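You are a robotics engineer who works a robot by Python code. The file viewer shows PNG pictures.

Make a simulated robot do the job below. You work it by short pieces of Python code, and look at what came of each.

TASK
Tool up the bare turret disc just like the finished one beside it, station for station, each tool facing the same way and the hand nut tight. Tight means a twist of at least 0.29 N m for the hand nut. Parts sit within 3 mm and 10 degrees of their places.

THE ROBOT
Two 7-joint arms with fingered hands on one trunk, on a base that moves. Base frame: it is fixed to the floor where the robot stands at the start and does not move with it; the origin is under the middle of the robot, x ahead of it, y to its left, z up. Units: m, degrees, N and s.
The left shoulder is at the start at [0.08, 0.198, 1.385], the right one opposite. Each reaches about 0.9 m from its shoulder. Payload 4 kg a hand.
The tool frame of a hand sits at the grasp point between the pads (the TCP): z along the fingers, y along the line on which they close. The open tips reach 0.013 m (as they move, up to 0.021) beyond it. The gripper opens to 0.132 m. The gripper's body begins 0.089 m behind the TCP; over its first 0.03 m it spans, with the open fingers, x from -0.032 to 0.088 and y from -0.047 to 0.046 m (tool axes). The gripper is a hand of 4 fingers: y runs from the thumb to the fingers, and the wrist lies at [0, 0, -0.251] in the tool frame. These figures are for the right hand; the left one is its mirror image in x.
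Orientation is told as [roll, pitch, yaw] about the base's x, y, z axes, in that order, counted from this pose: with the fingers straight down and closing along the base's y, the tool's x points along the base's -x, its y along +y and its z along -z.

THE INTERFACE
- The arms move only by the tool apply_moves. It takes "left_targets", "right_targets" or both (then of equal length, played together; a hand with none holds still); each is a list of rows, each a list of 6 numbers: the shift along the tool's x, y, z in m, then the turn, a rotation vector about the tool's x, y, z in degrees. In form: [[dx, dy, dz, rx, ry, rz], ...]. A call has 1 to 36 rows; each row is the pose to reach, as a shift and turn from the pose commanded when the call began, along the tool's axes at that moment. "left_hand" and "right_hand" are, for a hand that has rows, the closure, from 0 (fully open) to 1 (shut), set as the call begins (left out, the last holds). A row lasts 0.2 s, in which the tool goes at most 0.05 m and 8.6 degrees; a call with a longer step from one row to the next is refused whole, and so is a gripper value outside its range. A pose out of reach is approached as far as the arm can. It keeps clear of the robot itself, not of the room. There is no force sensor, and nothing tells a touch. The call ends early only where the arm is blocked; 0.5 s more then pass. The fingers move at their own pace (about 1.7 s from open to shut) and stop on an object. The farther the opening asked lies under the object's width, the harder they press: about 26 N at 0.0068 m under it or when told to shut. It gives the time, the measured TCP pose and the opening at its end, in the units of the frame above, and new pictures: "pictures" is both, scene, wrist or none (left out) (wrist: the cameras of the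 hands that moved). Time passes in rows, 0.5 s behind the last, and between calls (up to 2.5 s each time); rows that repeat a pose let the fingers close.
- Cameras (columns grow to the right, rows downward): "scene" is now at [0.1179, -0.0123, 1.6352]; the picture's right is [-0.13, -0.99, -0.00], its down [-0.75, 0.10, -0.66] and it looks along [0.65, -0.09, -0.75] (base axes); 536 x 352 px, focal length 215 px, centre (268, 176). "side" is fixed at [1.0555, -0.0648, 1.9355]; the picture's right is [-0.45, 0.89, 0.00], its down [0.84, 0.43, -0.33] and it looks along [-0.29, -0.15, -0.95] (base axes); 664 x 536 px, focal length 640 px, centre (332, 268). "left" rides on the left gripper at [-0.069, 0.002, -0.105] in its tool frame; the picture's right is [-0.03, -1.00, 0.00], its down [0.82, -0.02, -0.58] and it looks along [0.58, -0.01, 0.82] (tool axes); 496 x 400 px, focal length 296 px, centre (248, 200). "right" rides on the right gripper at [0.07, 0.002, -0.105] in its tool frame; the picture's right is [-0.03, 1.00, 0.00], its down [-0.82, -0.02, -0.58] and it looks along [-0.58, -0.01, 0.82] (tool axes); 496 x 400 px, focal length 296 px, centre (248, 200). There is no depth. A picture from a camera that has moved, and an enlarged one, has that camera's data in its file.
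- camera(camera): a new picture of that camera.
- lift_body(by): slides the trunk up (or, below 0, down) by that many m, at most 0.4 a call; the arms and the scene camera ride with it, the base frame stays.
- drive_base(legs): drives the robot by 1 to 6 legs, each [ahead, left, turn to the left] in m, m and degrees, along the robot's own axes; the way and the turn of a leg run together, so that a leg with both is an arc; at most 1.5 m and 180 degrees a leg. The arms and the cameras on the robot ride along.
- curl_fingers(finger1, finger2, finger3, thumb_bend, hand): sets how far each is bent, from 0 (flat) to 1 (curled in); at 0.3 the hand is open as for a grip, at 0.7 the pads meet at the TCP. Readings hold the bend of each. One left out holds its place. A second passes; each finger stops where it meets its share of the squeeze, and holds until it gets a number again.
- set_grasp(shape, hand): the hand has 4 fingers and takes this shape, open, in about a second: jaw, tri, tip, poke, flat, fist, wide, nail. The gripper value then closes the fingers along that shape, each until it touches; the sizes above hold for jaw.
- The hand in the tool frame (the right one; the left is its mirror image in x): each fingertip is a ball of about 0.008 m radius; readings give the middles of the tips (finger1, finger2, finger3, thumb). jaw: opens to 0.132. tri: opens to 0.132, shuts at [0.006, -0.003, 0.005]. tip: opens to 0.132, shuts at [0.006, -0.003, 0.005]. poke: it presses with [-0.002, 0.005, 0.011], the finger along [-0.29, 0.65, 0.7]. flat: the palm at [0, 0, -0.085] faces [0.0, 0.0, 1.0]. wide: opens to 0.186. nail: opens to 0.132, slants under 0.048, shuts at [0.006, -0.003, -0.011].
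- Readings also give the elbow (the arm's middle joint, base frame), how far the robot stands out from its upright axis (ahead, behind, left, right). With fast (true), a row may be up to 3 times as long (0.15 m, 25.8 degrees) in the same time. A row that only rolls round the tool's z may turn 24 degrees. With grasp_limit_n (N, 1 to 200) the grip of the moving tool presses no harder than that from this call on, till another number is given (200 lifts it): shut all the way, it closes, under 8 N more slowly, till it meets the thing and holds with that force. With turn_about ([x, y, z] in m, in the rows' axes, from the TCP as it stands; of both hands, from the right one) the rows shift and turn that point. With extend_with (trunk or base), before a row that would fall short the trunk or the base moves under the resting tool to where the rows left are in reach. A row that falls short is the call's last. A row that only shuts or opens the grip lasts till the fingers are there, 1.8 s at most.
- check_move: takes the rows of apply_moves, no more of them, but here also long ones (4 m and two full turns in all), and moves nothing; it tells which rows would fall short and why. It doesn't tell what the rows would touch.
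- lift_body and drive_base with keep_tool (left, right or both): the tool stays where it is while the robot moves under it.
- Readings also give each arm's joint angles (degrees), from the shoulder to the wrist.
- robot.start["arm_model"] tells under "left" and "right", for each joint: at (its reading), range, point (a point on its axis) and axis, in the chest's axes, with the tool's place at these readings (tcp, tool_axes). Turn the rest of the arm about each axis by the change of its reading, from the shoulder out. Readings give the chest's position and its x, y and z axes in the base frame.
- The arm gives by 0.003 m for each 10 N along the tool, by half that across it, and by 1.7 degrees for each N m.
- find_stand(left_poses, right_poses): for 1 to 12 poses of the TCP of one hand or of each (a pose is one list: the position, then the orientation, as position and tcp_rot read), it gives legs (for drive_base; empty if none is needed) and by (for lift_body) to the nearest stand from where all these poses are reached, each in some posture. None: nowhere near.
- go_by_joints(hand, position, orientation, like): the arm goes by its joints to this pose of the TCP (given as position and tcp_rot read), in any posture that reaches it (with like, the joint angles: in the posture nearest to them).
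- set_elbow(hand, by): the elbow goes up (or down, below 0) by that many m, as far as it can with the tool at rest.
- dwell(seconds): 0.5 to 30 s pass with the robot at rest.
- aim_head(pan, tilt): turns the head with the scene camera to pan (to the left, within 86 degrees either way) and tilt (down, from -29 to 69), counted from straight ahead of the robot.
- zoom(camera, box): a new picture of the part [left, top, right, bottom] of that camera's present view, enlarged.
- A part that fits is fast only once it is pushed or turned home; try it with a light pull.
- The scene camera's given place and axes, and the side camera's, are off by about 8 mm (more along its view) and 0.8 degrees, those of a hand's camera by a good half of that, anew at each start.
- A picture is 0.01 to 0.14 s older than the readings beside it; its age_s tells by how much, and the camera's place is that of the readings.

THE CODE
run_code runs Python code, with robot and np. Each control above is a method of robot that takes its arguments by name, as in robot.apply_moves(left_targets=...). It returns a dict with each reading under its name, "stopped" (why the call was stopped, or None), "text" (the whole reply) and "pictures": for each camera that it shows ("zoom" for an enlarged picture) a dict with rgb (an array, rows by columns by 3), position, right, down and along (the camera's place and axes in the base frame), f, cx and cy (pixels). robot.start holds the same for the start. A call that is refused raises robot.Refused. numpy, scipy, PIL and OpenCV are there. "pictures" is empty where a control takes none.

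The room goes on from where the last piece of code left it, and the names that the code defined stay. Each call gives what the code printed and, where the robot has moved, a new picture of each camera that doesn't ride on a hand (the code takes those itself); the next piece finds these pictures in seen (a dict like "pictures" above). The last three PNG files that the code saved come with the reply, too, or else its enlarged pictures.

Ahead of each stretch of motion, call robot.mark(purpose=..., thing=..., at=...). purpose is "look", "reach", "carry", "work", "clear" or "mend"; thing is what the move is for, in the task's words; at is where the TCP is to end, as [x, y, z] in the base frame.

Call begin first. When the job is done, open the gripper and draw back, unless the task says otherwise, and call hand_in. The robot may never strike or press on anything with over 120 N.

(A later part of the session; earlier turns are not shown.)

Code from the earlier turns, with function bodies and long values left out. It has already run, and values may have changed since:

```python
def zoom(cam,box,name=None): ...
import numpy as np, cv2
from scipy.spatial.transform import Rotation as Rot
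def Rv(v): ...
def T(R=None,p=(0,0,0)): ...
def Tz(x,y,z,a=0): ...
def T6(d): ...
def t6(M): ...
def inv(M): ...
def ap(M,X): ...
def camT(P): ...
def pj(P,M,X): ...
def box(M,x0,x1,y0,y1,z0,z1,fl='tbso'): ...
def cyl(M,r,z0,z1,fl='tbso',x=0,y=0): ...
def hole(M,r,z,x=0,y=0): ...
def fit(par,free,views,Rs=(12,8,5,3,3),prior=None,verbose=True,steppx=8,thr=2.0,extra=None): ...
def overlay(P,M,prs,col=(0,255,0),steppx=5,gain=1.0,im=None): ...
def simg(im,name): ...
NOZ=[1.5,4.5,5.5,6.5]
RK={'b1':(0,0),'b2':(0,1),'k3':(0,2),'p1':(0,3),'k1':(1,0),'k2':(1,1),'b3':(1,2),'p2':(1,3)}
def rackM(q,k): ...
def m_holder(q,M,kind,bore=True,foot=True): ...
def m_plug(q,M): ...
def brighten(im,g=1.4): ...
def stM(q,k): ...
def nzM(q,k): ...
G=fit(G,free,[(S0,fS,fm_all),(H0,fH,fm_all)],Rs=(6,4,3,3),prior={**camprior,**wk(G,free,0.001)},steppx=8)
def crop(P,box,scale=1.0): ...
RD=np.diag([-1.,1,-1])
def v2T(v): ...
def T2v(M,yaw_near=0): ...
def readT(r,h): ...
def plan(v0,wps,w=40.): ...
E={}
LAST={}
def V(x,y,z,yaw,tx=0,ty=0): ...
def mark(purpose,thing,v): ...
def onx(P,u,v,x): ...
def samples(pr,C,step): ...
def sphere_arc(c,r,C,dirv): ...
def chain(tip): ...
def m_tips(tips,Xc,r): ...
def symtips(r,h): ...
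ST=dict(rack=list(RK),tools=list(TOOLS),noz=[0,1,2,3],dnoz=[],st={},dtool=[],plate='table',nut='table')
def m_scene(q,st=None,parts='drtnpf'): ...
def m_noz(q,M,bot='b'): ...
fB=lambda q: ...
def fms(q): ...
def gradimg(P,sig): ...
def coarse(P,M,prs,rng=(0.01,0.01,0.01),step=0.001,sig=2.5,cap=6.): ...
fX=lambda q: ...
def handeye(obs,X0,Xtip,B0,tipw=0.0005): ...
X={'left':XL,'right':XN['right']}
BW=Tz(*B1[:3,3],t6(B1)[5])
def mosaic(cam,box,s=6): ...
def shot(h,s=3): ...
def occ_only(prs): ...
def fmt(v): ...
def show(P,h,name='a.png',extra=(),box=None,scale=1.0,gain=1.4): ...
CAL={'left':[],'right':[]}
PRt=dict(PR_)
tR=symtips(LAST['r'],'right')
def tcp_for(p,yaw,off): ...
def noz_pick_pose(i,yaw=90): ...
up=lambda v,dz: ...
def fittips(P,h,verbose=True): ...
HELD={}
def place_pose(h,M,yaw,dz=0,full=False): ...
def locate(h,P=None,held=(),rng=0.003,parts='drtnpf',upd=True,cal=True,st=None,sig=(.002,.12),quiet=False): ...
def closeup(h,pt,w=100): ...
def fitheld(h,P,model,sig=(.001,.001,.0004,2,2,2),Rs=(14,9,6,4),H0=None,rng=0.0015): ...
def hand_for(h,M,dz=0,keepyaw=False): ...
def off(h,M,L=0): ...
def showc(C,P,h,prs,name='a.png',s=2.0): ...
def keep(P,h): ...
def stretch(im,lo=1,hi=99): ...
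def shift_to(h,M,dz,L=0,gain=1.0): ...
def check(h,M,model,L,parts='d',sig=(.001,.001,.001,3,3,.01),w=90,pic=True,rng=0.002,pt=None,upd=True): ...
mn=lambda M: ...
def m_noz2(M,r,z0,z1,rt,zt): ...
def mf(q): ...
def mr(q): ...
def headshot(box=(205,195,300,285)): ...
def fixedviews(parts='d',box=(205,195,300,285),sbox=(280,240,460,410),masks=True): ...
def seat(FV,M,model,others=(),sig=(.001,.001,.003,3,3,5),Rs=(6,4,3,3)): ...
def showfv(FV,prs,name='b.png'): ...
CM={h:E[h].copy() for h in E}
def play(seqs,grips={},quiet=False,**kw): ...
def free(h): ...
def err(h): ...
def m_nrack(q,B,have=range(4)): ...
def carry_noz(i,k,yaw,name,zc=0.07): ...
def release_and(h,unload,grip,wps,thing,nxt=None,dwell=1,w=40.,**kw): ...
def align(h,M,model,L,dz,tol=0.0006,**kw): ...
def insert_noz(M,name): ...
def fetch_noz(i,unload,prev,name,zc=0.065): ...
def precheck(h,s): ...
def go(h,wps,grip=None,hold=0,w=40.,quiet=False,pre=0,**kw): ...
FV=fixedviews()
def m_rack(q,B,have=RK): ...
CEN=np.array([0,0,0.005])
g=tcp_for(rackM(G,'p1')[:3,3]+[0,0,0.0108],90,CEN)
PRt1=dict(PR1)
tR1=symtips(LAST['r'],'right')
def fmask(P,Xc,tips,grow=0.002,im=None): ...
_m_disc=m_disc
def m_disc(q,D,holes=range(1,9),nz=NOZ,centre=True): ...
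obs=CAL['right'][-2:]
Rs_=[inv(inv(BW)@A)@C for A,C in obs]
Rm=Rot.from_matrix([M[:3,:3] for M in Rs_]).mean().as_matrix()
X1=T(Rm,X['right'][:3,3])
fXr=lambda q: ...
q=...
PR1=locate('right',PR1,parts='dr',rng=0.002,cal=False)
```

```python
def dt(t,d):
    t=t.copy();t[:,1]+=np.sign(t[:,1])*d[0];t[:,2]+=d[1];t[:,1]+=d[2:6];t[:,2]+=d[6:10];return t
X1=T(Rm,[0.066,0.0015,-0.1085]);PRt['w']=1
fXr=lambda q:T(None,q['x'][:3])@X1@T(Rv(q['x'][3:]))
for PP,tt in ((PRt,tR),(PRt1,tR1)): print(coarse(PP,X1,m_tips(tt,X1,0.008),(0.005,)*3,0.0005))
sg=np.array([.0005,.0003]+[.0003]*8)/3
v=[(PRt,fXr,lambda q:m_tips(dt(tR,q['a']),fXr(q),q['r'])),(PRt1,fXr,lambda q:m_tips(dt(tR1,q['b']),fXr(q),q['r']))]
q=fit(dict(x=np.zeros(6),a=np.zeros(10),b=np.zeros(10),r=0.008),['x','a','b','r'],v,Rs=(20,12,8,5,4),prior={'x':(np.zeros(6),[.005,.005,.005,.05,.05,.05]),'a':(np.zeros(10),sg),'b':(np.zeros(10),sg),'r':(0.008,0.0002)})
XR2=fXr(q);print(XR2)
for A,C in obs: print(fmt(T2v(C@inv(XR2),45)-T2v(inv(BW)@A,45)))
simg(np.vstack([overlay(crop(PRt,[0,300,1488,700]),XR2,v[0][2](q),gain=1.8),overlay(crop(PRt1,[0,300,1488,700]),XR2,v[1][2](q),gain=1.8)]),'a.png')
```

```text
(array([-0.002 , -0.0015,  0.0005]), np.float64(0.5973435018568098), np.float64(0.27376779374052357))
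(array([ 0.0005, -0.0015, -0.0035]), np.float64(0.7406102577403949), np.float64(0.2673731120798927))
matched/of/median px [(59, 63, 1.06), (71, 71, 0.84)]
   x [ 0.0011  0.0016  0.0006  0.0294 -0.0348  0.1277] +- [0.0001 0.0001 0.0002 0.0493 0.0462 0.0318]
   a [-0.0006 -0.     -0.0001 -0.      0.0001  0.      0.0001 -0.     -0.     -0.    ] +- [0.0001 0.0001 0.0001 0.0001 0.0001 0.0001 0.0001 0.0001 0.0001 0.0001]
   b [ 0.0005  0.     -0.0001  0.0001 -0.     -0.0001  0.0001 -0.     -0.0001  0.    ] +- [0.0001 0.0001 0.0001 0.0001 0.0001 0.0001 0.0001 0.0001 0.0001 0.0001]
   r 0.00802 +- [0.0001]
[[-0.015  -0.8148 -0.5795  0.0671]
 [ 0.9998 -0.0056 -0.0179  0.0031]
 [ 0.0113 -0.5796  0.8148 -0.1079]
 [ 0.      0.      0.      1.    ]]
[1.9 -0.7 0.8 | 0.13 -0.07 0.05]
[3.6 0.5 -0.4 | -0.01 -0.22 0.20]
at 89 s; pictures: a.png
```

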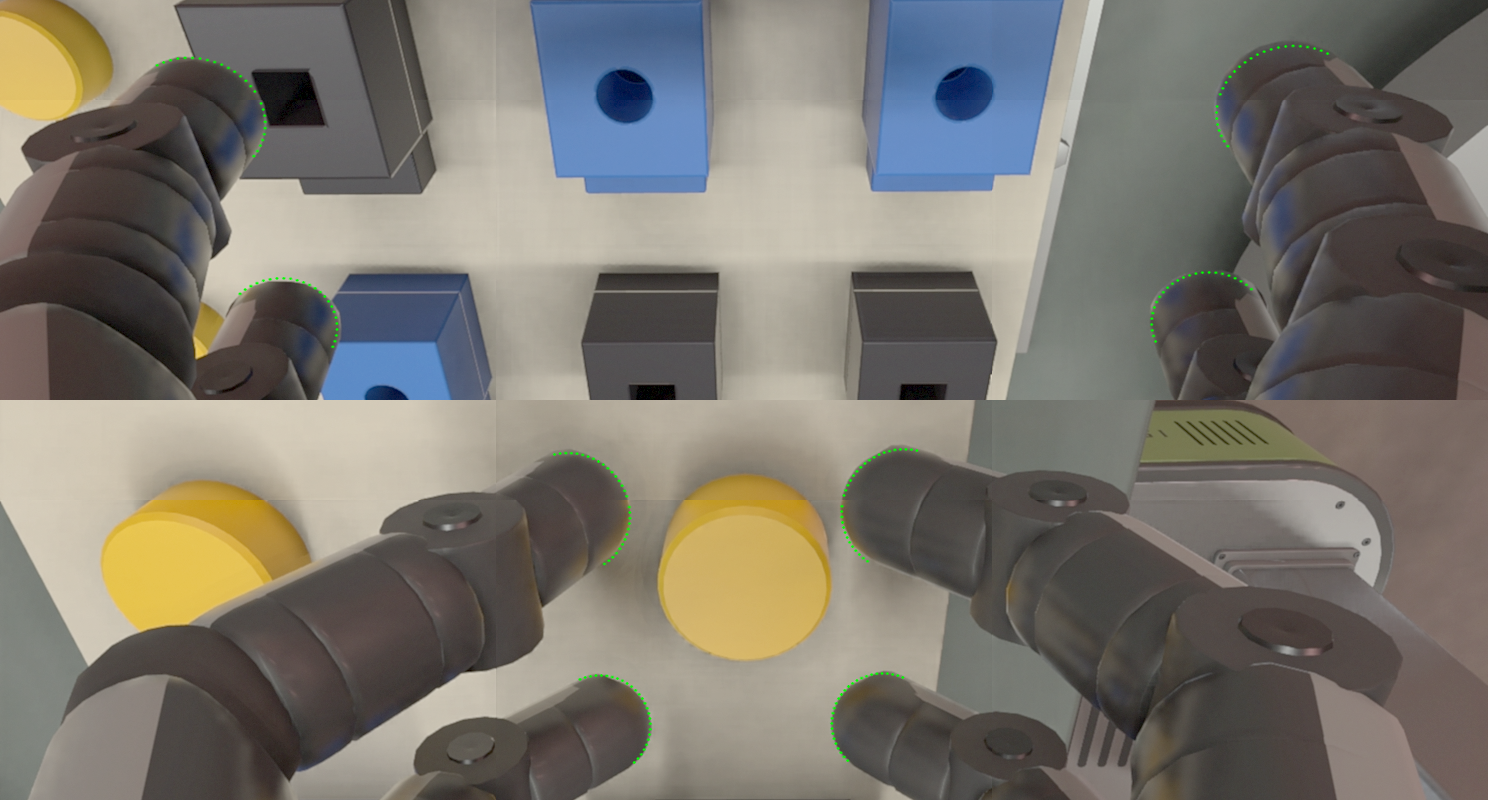

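```python
X['right']=XR2;E['right']=T2v(obs[-1][1]@inv(X['right']),90);PR1['mask']=fmask(PR1,X['right'],PR1['tips'])|PR1['seam']
PR1=locate('right',PR1,parts='dr',rng=0.002,cal=False);err('right')
CM['right']=E['right'].copy()
g=tcp_for(rackM(G,'p1')[:3,3]+[0,0,0.011],90,CEN);g[3:]=E['right'][3:]
r=go('right',[(g,0.03)])
P=locate('right',parts='r',rng=0.002);keep(P,'right');err('right')
print('ball over rack',(E['right'][2]-0.005-G['rk'][2])*1e3)
show(P,'right',box=[400,200,1100,800],scale=1.3)
```

```text
matched/of/median px [(630, 637, 0.42)]
right seen [-89.2 -455.3 6.4 | 0.12 -0.28 89.90] seen-est [0.0 -0.1 0.1 | 0.03 0.15 -0.04] seen-read [3.6 0.4 -0.3 | 0.02 -0.08 0.16] score 0.73/0.44
  actual-commanded [0.7 -0.8 1.6 | 0.12 -0.28 -0.10]
t=90.3 right read(B) [ -94.4 -454.8   -7.9] [ 0.1  -0.2  89.84] est [ -89.9 -454.5   -9. ] [ 0.12 -0.28 89.9 ] gap 0.0282 stopped None q [42.3, -17.6, 55.7, 60.0, 138.7, 121.2, -83.6] chest z 1.4068
matched/of/median px [(540, 548, 0.3)]
right seen [-90.1 -454.4 -8.3 | 0.09 -0.22 89.89] seen-est [-0.2 0.1 0.7 | -0.03 0.06 -0.01] seen-read [4.3 0.3 -0.4 | -0.01 -0.02 0.05] score 0.73/0.40
  actual-commanded [-0.2 0.1 0.7 | -0.03 0.06 -0.01]
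ball over rack 11.682674719828656
at 90 s; pictures: scene, side, a.png
```

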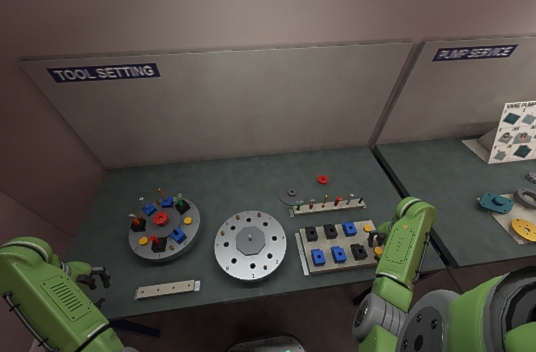

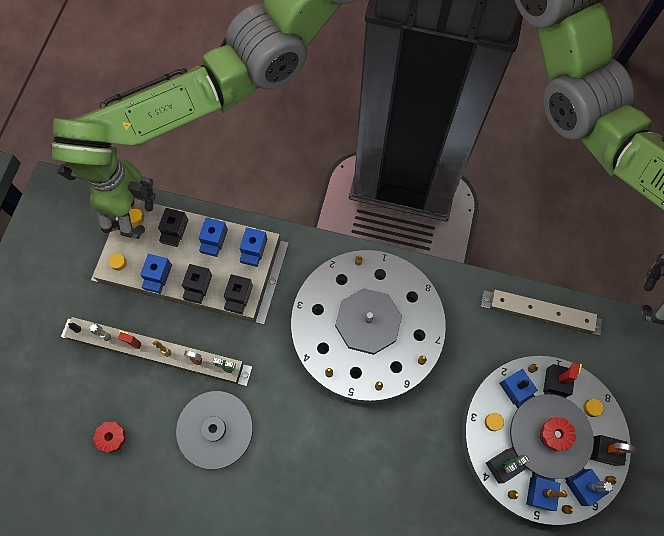

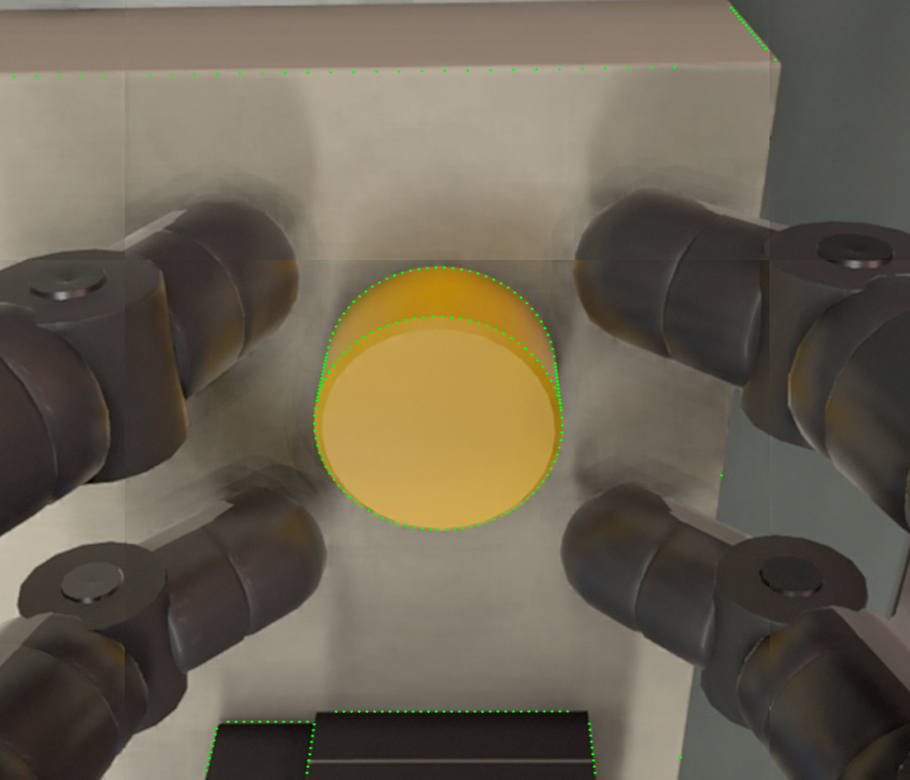

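```python
def m_plug(q,M): return [cyl(M,q['rp'],0,q['hp'],'tbso'),cyl(M,q['rp']-0.001,q['hp'],q['hp']+0.001,'to')]
mp=lambda M:m_plug(G,M)
v=E['right'].copy();v[2]-=0.0007
r=go('right',[(v,0.01)],grip=1.0,hold=5)
print(r['right_fingertips'],r['right_bend'])
P=locate('right',parts='r',rng=0.002);keep(P,'right');err('right')
HELD['right']=inv(P['A'])@rackM(G,'p1')@Tz(0,0,0,90);print(fmt(t6(HELD['right']@T(RD))))
show(P,'right',box=[400,200,1100,800],scale=1.3)
```

```text
t=92.5 right read(B) [ -94.2 -453.2   -8.5] [ 0.1  -0.2  89.74] est [ -90.1 -454.4   -9. ] [ 0.09 -0.22 89.89] gap 0.0001 stopped None q [42.3, -17.6, 55.6, 60.0, 138.8, 121.0, -83.4] chest z 1.4067
[[0.0185, 0.0061, 0.0048], [-0.0179, 0.0049, 0.0037], [-0.0181, -0.0056, 0.0043], [0.0192, -0.003, 0.0052]] [0.71, 0.72, 0.71, 0.7]
matched/of/median px [(439, 461, 0.46)]
right seen [-90.5 -453.8 -9.5 | 0.07 -0.24 89.83] seen-est [-0.4 0.7 -0.4 | -0.02 -0.02 -0.06] seen-read [3.7 -0.6 -0.9 | -0.03 -0.04 0.10] score 0.71/0.39
  actual-commanded [-0.6 0.7 0.2 | -0.05 0.04 -0.07]
[0.8 -0.5 15.5 | -0.24 0.07 -0.17]
at 93 s; pictures: scene, side, a.png
```

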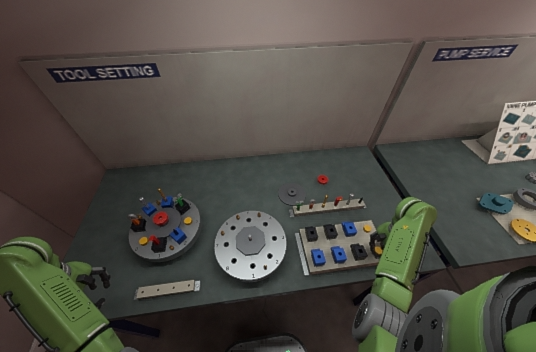

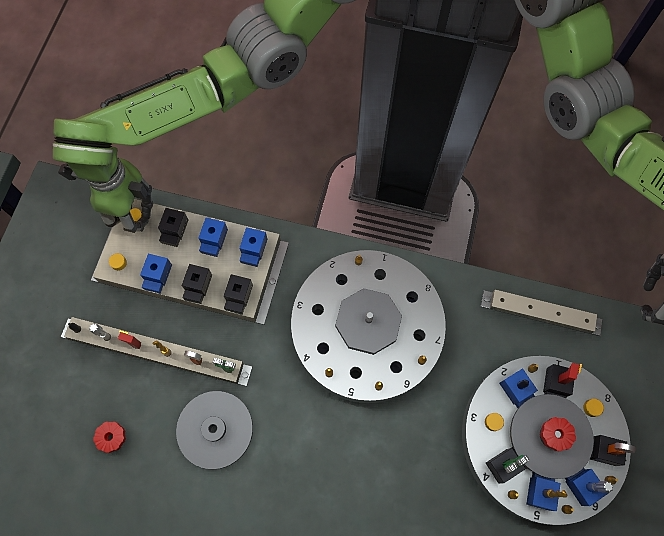

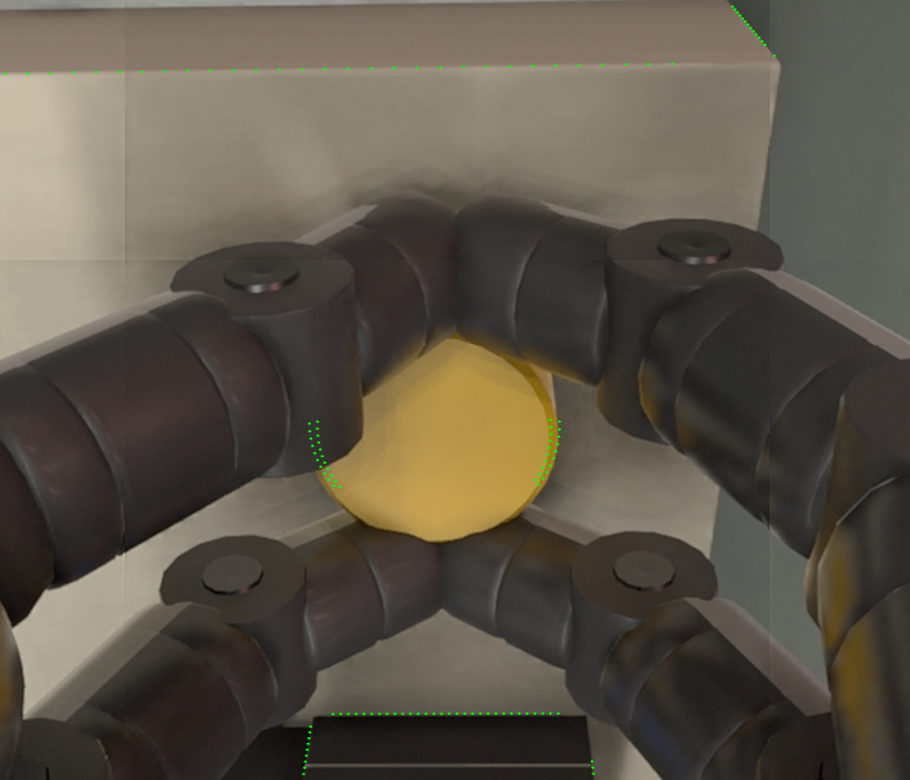

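```python
ST['rack'].remove('p1');M=stM(G,3)
free('right');e=E['right'].copy()
mark('carry','first blanking plug',place_pose('right',M,90))
r=go('right',[(up(e,0.012),0.03),(up(e,0.05),0.08)])
print(r['right_fingertips'])
def closeup(h,pt,w=100,near=False,grow=0.0):
    u,v=pj(dict(f=295.9,cx=248.,cy=200.),X[h],np.array(pt));hh=w*400/496
    l=float(np.clip(u-w/2,0,496-w));t=float(np.clip(v-hh/2,0,400-hh))
    P=dict(robot.zoom(camera=h,box=[l,t,l+w,t+hh])['pictures']['zoom']);P['blur']=1.5;P['tips']=np.array(LAST['r'][h+'_fingertips'])
    tips=P['tips'][[0,3]] if near else P['tips']
    P['mask']=fmask(P,X[h],tips,grow=grow);return P
C=closeup('right',[0,0,0.005],120,near=True);simg(brighten(cv2.resize(C['rgb'],None,fx=1.6,fy=1.6)),'a.png')
p=zoom('side',[70,160,180,249]);simg(brighten(cv2.resize(p['rgb'],None,fx=1.5,fy=1.5),1.3),'b.png')
p=zoom('scene',[335,205,425,265]);simg(brighten(cv2.resize(p['rgb'],None,fx=2,fy=2),1.3),'c.png')
```

```text
t=94.0 right read(B) [ -94.7 -454.5   39.9] [ 0.1  -0.3  89.74] est [ -89.9 -454.5   40.3] [ 0.12 -0.28 89.9 ] gap 0.0001 stopped None q [42.2, -20.5, 64.0, 60.8, 132.6, 131.0, -89.6] chest z 1.4068
[[0.0185, 0.0061, 0.0048], [-0.0179, 0.0049, 0.0037], [-0.0181, -0.0056, 0.0043], [0.0192, -0.003, 0.0052]]
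at 94 s; pictures: scene, side, a.png, b.png, c.png
```

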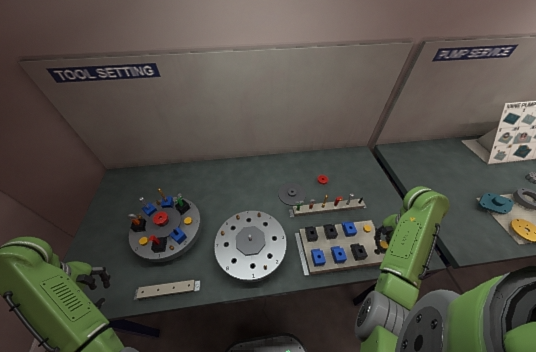

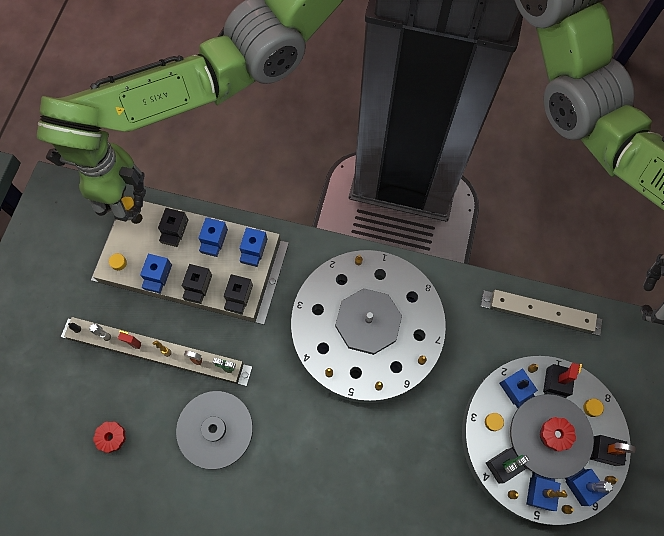

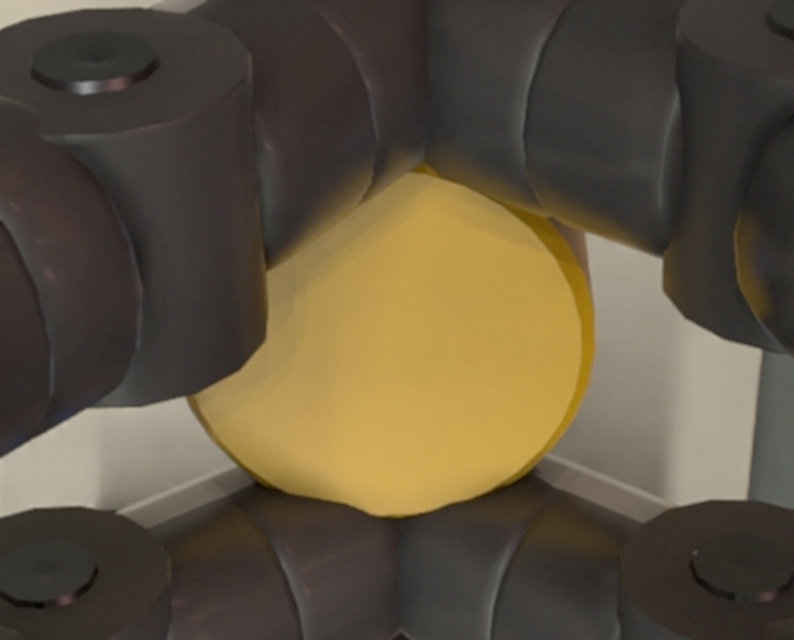

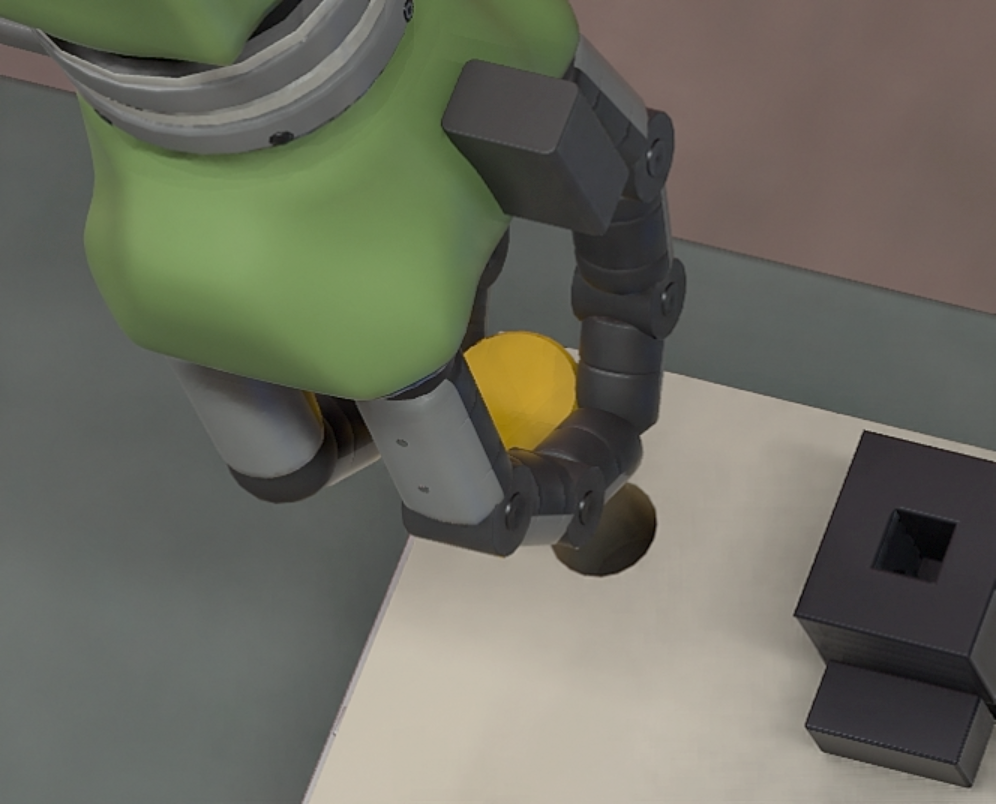

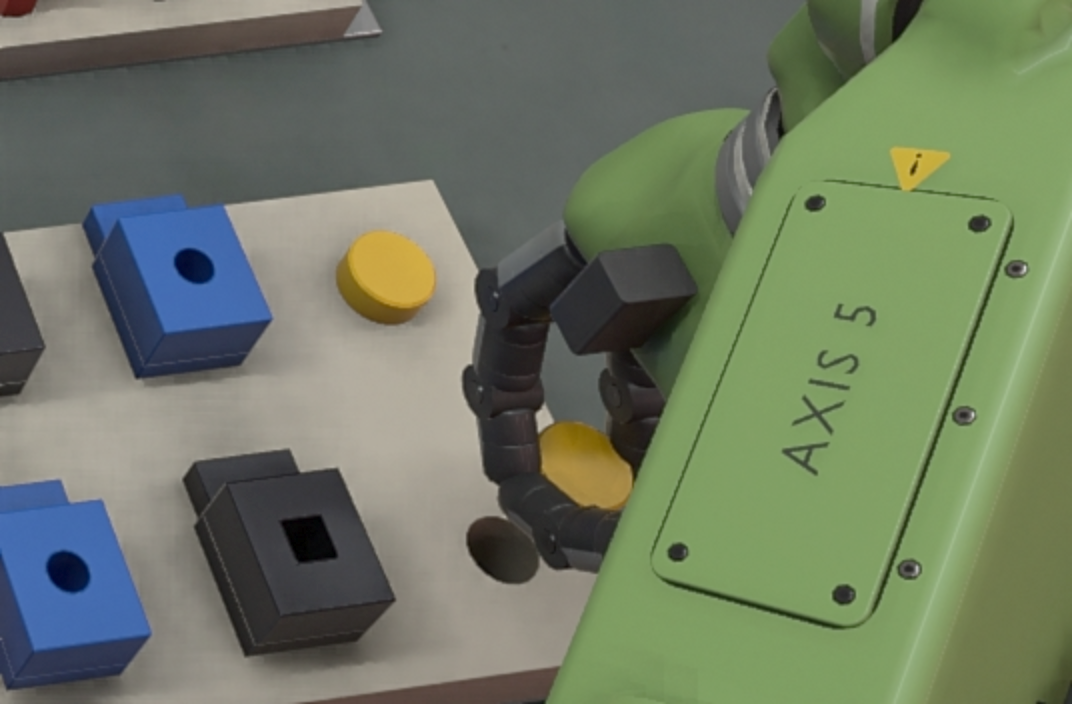

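```python
def chain(tip):
    s=np.sign(tip[1]) or 1;y=abs(tip[1]);x=tip[0];ys=[0,0.008,0.022,0.074]
    dip=np.array([x,s*np.interp(y,ys,[0.016,0.023,0.035,0.074]),np.interp(y,ys,[-0.008,-0.009,-0.011,-0.016])])
    pip=np.array([x,s*np.interp(y,ys,[0.031,0.036,0.046,0.066]),np.interp(y,ys,[-0.037,-0.039,-0.042,-0.046])])
    return [np.array(tip,float),dip,pip,np.array([x,s*0.033,-0.09])]
def plugview(h):
    C=closeup(h,[0,0,0.003],120,near=True,grow=0.004)
    im=C['rgb'].astype(int);dark=(im.max(2)<0.45*np.percentile(im.max(2),95)).astype(np.uint8)
    C['mask']&=cv2.dilate(dark,np.ones((13,13)));return C
def check(h,M,model,L,parts='d',sig=(.001,.001,.001,3,3,.01),w=90,pic=True,rng=0.002,pt=None,view=None,hrng=0.0015):
    P=locate(h,held=model(HELD[h]),rng=rng,parts=parts,quiet=True);keep(P,h)
    C=view(h) if view else closeup(h,HELD[h][:3,3] if pt is None else ap(HELD[h],np.array(pt)),w)
    HELD[h]=fitheld(h,C,model,sig=sig,rng=hrng);d=off(h,M,L)
    if pic: showc(C,P,h,model(HELD[h]),s=1.6)
    return P,C,d
tg=place_pose('right',M,90,0.028);hi=tg.copy();hi[2]=0.068
r=go('right',[(V(e[0],e[1],0.07,90),0.15,0.02),(hi,0.24,0.02),(tg,0.06)])
P,C,d=check('right',M,mp,0.018,sig=(.001,.001,.001,1,1,.01),view=plugview,rng=0.005);err('right');show(P,'right','b.png',scale=0.8)
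```

```text
t=97.6 right read(B) [ -5.6 -87.1  43.1] [ 0.1   0.4  90.04] est [ -0.5 -87.2  43.5] [ 0.  0. 90.] gap 0.0001 stopped None q [-15.6, -14.3, 52.7, 69.7, 127.2, 138.8, -37.1] chest z 1.4058
right seen [-4.2 -86.5 43.5 | 0.07 0.37 90.00] seen-est [-3.7 0.7 -0.0 | 0.07 0.37 0.00] seen-read [1.4 0.6 0.4 | -0.03 -0.03 -0.04] score 0.62/0.23
matched/of/median px [(149, 153, 0.52)]
held [0.0 -1.3 14.9 | -0.51 0.46 -0.17] change [-0.7 -0.8 -0.7 | 0.28 0.40 -0.00]
  part over its seat: xy at tip -3.27 1.30  base z 28.6  tilt 0.89 0.39 yaw 0.18
  actual-commanded [-3.7 0.7 -0.0 | 0.07 0.37 0.00]
at 98 s; pictures: scene, side, a.png, b.png
```

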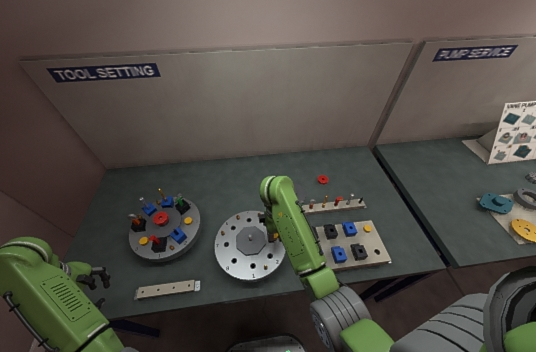

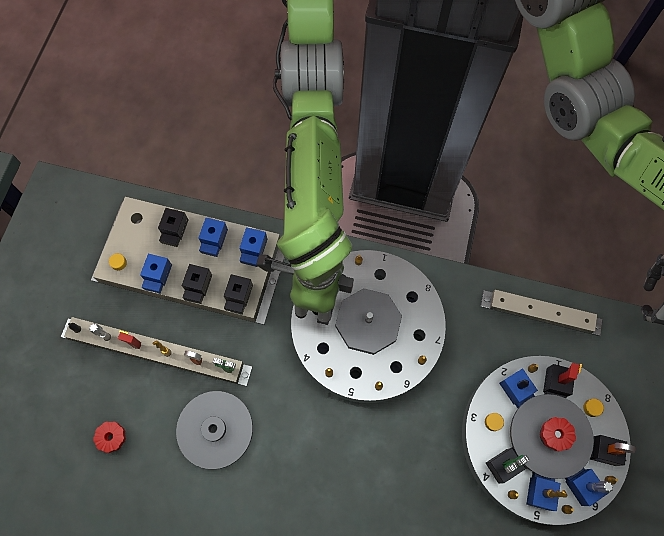

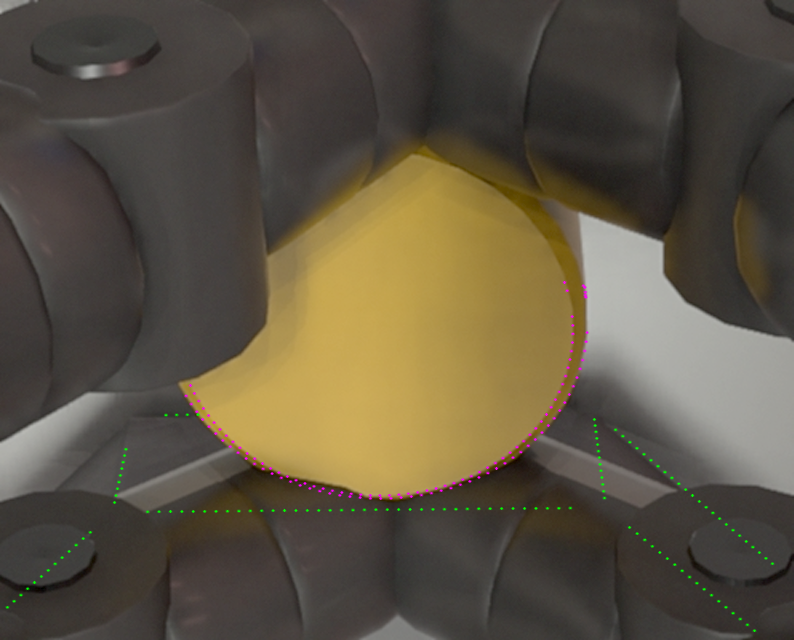

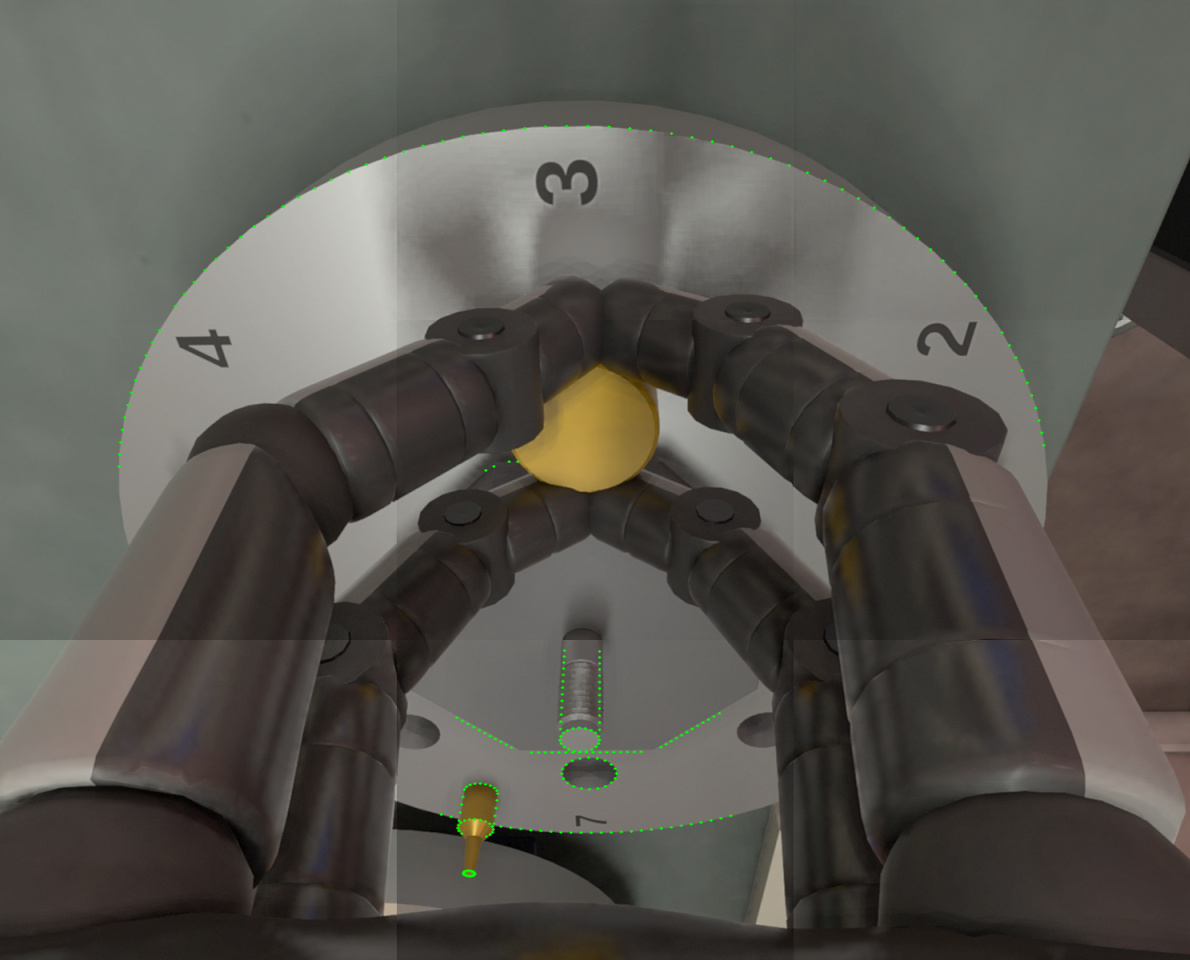

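```python
def align(h,M,model,L,dz,speed=0.008,**kw):
    r=go(h,[(shift_to(h,M,dz,L),speed)],quiet=True)
    P,C,d=check(h,M,model,L,**kw);err(h);return d
d=align('right',M,mp,0.016,0.024,sig=(.001,.001,.0005,.7,.7,.01),view=plugview)
def headpose(P,parts='d'):
    M0=inv(BW)@camT(P)@T6(G['dH']);prs=m_scene(G,parts=parts)
    d,s,sm=coarse(P,M0,prs,(0.008,0.008,0.005),0.001,sig=1.5);M0=T(None,-d)@M0
    q=fit(dict(e=np.zeros(6)),['e'],[(P,lambda q:M0@T6(q['e']),lambda q:prs)],Rs=(5,3,3),prior={'e':(np.zeros(6),[.004]*3+[.1]*3)},verbose=0.5)
    return M0@T6(q['e'])
Hh=dict(zoom('scene',[208,212,298,271]));Mh=headpose(Hh)
c=v2T(E['right'])@HELD['right']
Q=crop(Hh,[200,30,500,280],4);simg(overlay(Q,Mh,mp(c)+[cyl(c,0.0098,-0.02,0),hole(M,0.0102,0)],gain=1.5,steppx=14),'b.png')
```

```text
right seen [-0.9 -87.9 39.0 | 0.07 0.39 90.00] seen-est [0.1 -0.1 0.1 | -0.00 0.02 -0.00] seen-read [2.7 -0.2 0.4 | -0.03 -0.01 -0.04] score 0.64/0.41
matched/of/median px [(158, 164, 0.62)]
held [0.1 -1.3 14.9 | -0.63 0.37 -0.17] change [0.1 -0.0 -0.0 | 0.11 -0.10 0.00]
  part over its seat: xy at tip 0.03 -0.17  base z 24.1  tilt 1.02 0.30 yaw 0.17
  actual-commanded [-3.6 0.6 0.1 | 0.07 0.39 -0.00]
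matched/of/median px [(523, 578, 0.37)]
at 99 s; pictures: scene, side, a.png, b.png
```

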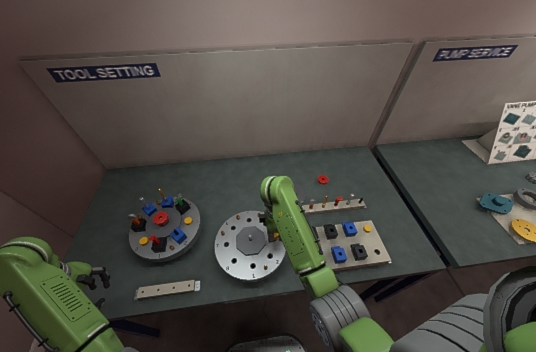

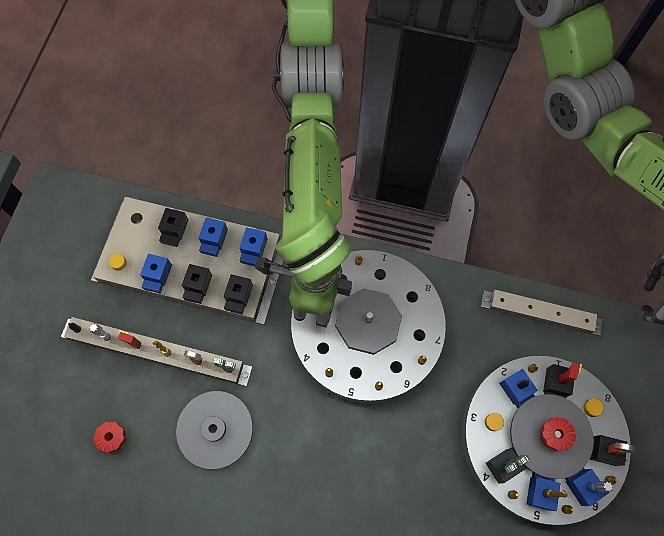

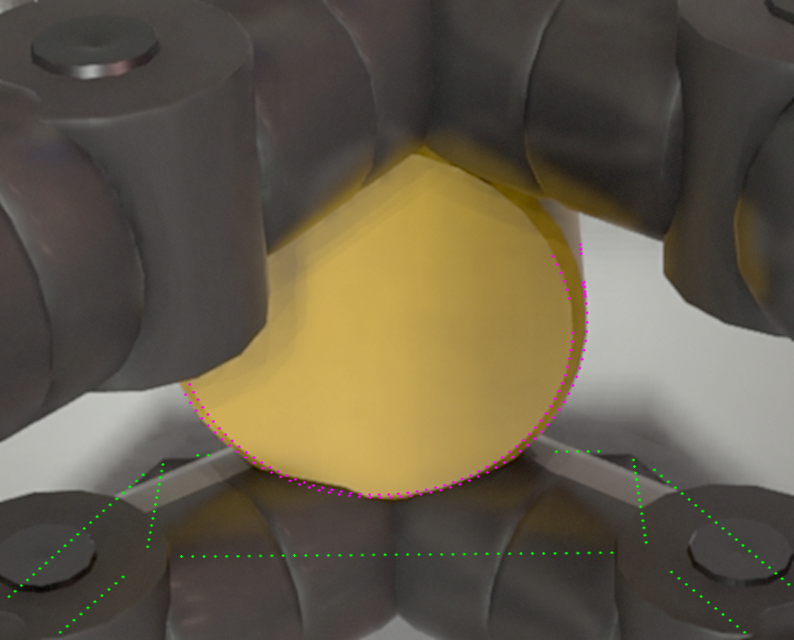

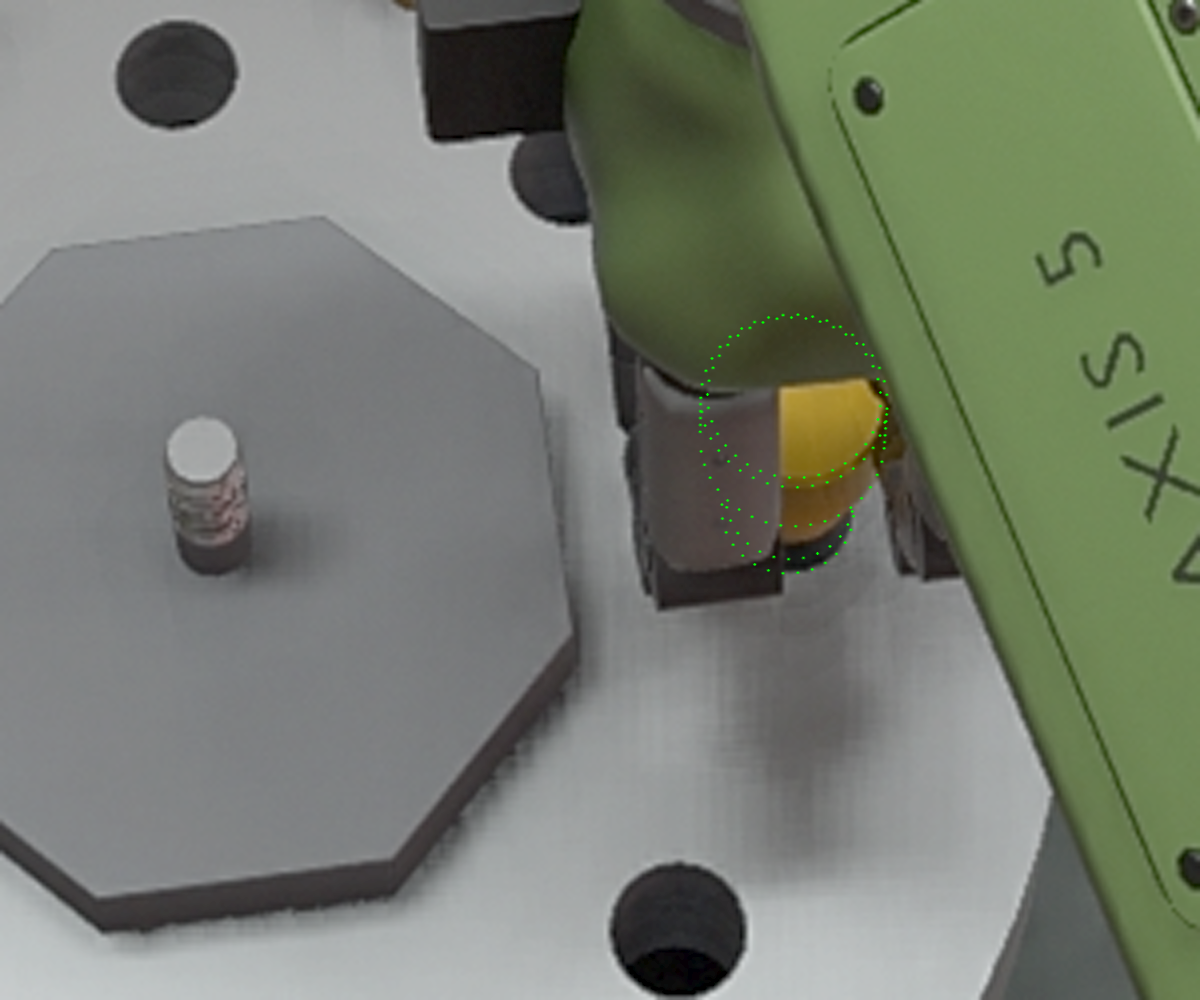

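```python
r=go('right',[(shift_to('right',M,0.0095,0.016),0.018)],quiet=True)
P,C,d=check('right',M,mp,0.012,sig=(.001,.001,.001,1.5,1.5,.01),view=plugview);e=err('right')
c=v2T(E['right'])@HELD['right']
if c[2,3]<0.012:
    mark('work','first blanking plug',hand_for('right',M,0,True))
    r=go('right',[(shift_to('right',M,-0.002,-0.011),0.015)],hold=1)
    P,C,d=check('right',M,mp,0.012,sig=(.001,.001,.002,1.5,1.5,.01),view=plugview,rng=0.005);e=err('right')
```

```text
right seen [-0.2 -88.0 23.6 | 0.08 0.39 89.94] seen-est [0.7 -0.2 -0.7 | 0.01 0.00 -0.06] seen-read [1.0 0.8 0.5 | -0.02 -0.01 0.00] score 0.62/0.35
matched/of/median px [(154, 158, 0.6)]
held [-0.1 -1.2 15.1 | -1.09 -0.18 -0.17] change [-0.2 0.1 0.2 | 0.46 -0.55 -0.00]
  part over its seat: xy at tip 0.66 0.05  base z 8.5  tilt 1.49 -0.26 yaw 0.11
  actual-commanded [-3.0 0.3 -0.7 | 0.08 0.39 -0.06]
t=102.5 right read(B) [ -3.7 -87.4  15.4] [ 0.1   0.3  89.94] est [ -1.4 -87.9  13.1] [ 0.08  0.39 89.94] gap 0.0001 stopped None q [-15.3, -12.1, 46.8, 69.8, 131.7, 132.2, -32.8] chest z 1.4058
right seen [-1.9 -88.0 14.9 | 0.20 0.30 89.94] seen-est [-0.4 -0.1 1.8 | 0.12 -0.09 -0.00] seen-read [1.8 -0.7 -0.5 | 0.10 0.00 -0.00] score 0.54/0.19
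matched/of/median px [(161, 168, 0.43)]
held [0.4 -1.6 13.9 | 0.34 0.64 -0.17] change [0.5 -0.4 -1.2 | -1.43 0.82 0.00]
  part over its seat: xy at tip -0.28 -0.60  base z 1.0  tilt -0.04 0.44 yaw 0.11
  actual-commanded [-3.5 0.2 1.2 | 0.20 0.30 -0.06]
at 102 s; pictures: scene, side, a.png
```

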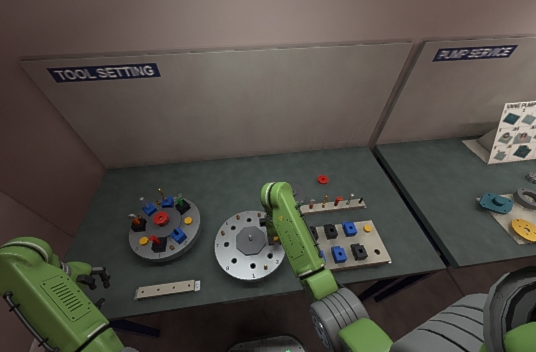

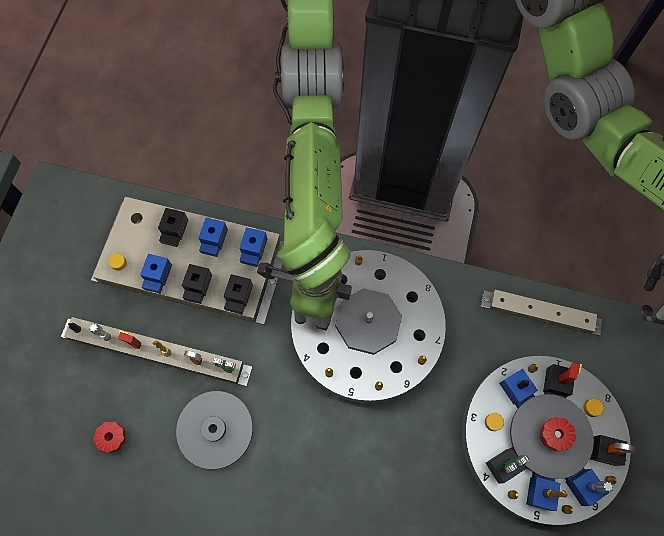

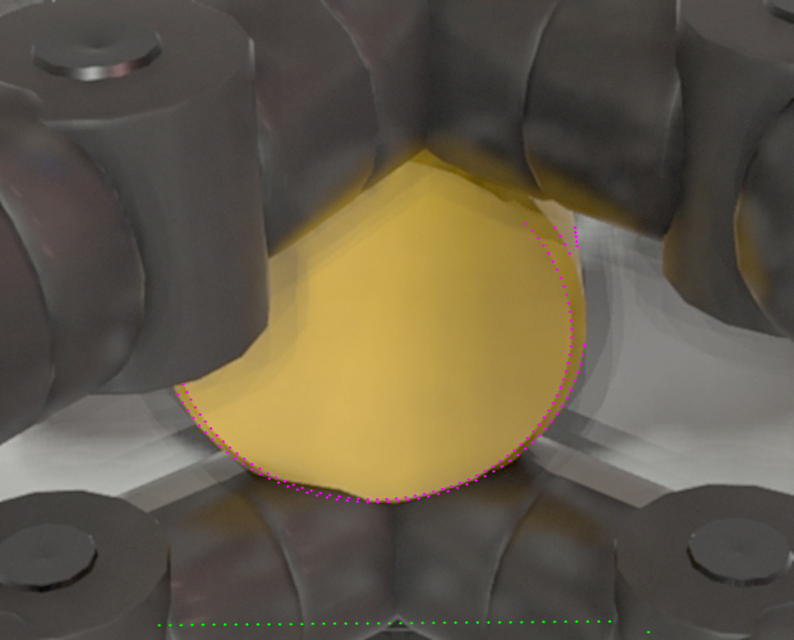

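```python
ST['st'][3]=np.zeros(6)
g=tcp_for(rackM(G,'p2')[:3,3]+[0,0,0.0108],0,CEN)
r=release_and('right',0.0018,0.80,lambda v:[(up(v,0.02),0.1),(V(v[0],v[1],0.055,90),0.2,0.02),(V(g[0],g[1],0.055,0),0.22,0.02),(up(g,0.014),0.08)],'first blanking plug',('reach','second blanking plug',g),dwell=2)
P=locate('right',parts='r',rng=0.005);keep(P,'right');err('right');show(P,'right',scale=0.8)
FV=fixedviews();ST['st'][3]=seat(FV,stM(G,3),mp,sig=(.001,.001,.003,2,2,.01))
```

```text
t=108.1 right read(B) [  -3.8 -454.9    5.3] [-0.2   0.2   0.14] est [  -0.  -454.5    4.8] [0. 0. 0.] gap 0.0278 stopped None q [34.5, 7.8, 29.8, 64.5, 134.1, 127.8, 9.9] chest z 1.4062
matched/of/median px [(332, 348, 0.49)]
right seen [-1.0 -454.3 4.7 | -0.20 0.11 0.23] seen-est [-0.9 0.2 -0.1 | -0.20 0.11 0.23] seen-read [2.9 0.5 -0.6 | 0.00 -0.09 0.09] score 0.67/0.28
  actual-commanded [-0.9 0.2 -0.1 | -0.20 0.11 0.23]
matched/of/median px [(667, 669, 0.33)]
matched/of/median px [(986, 1000, 0.24)]
matched/of/median px [(121, 121, 0.37), (277, 277, 0.1)]
  off its seat by [-0.1 -0.5 0.2 | -0.08 0.07 -0.00]
at 108 s; pictures: scene, side, a.png
```

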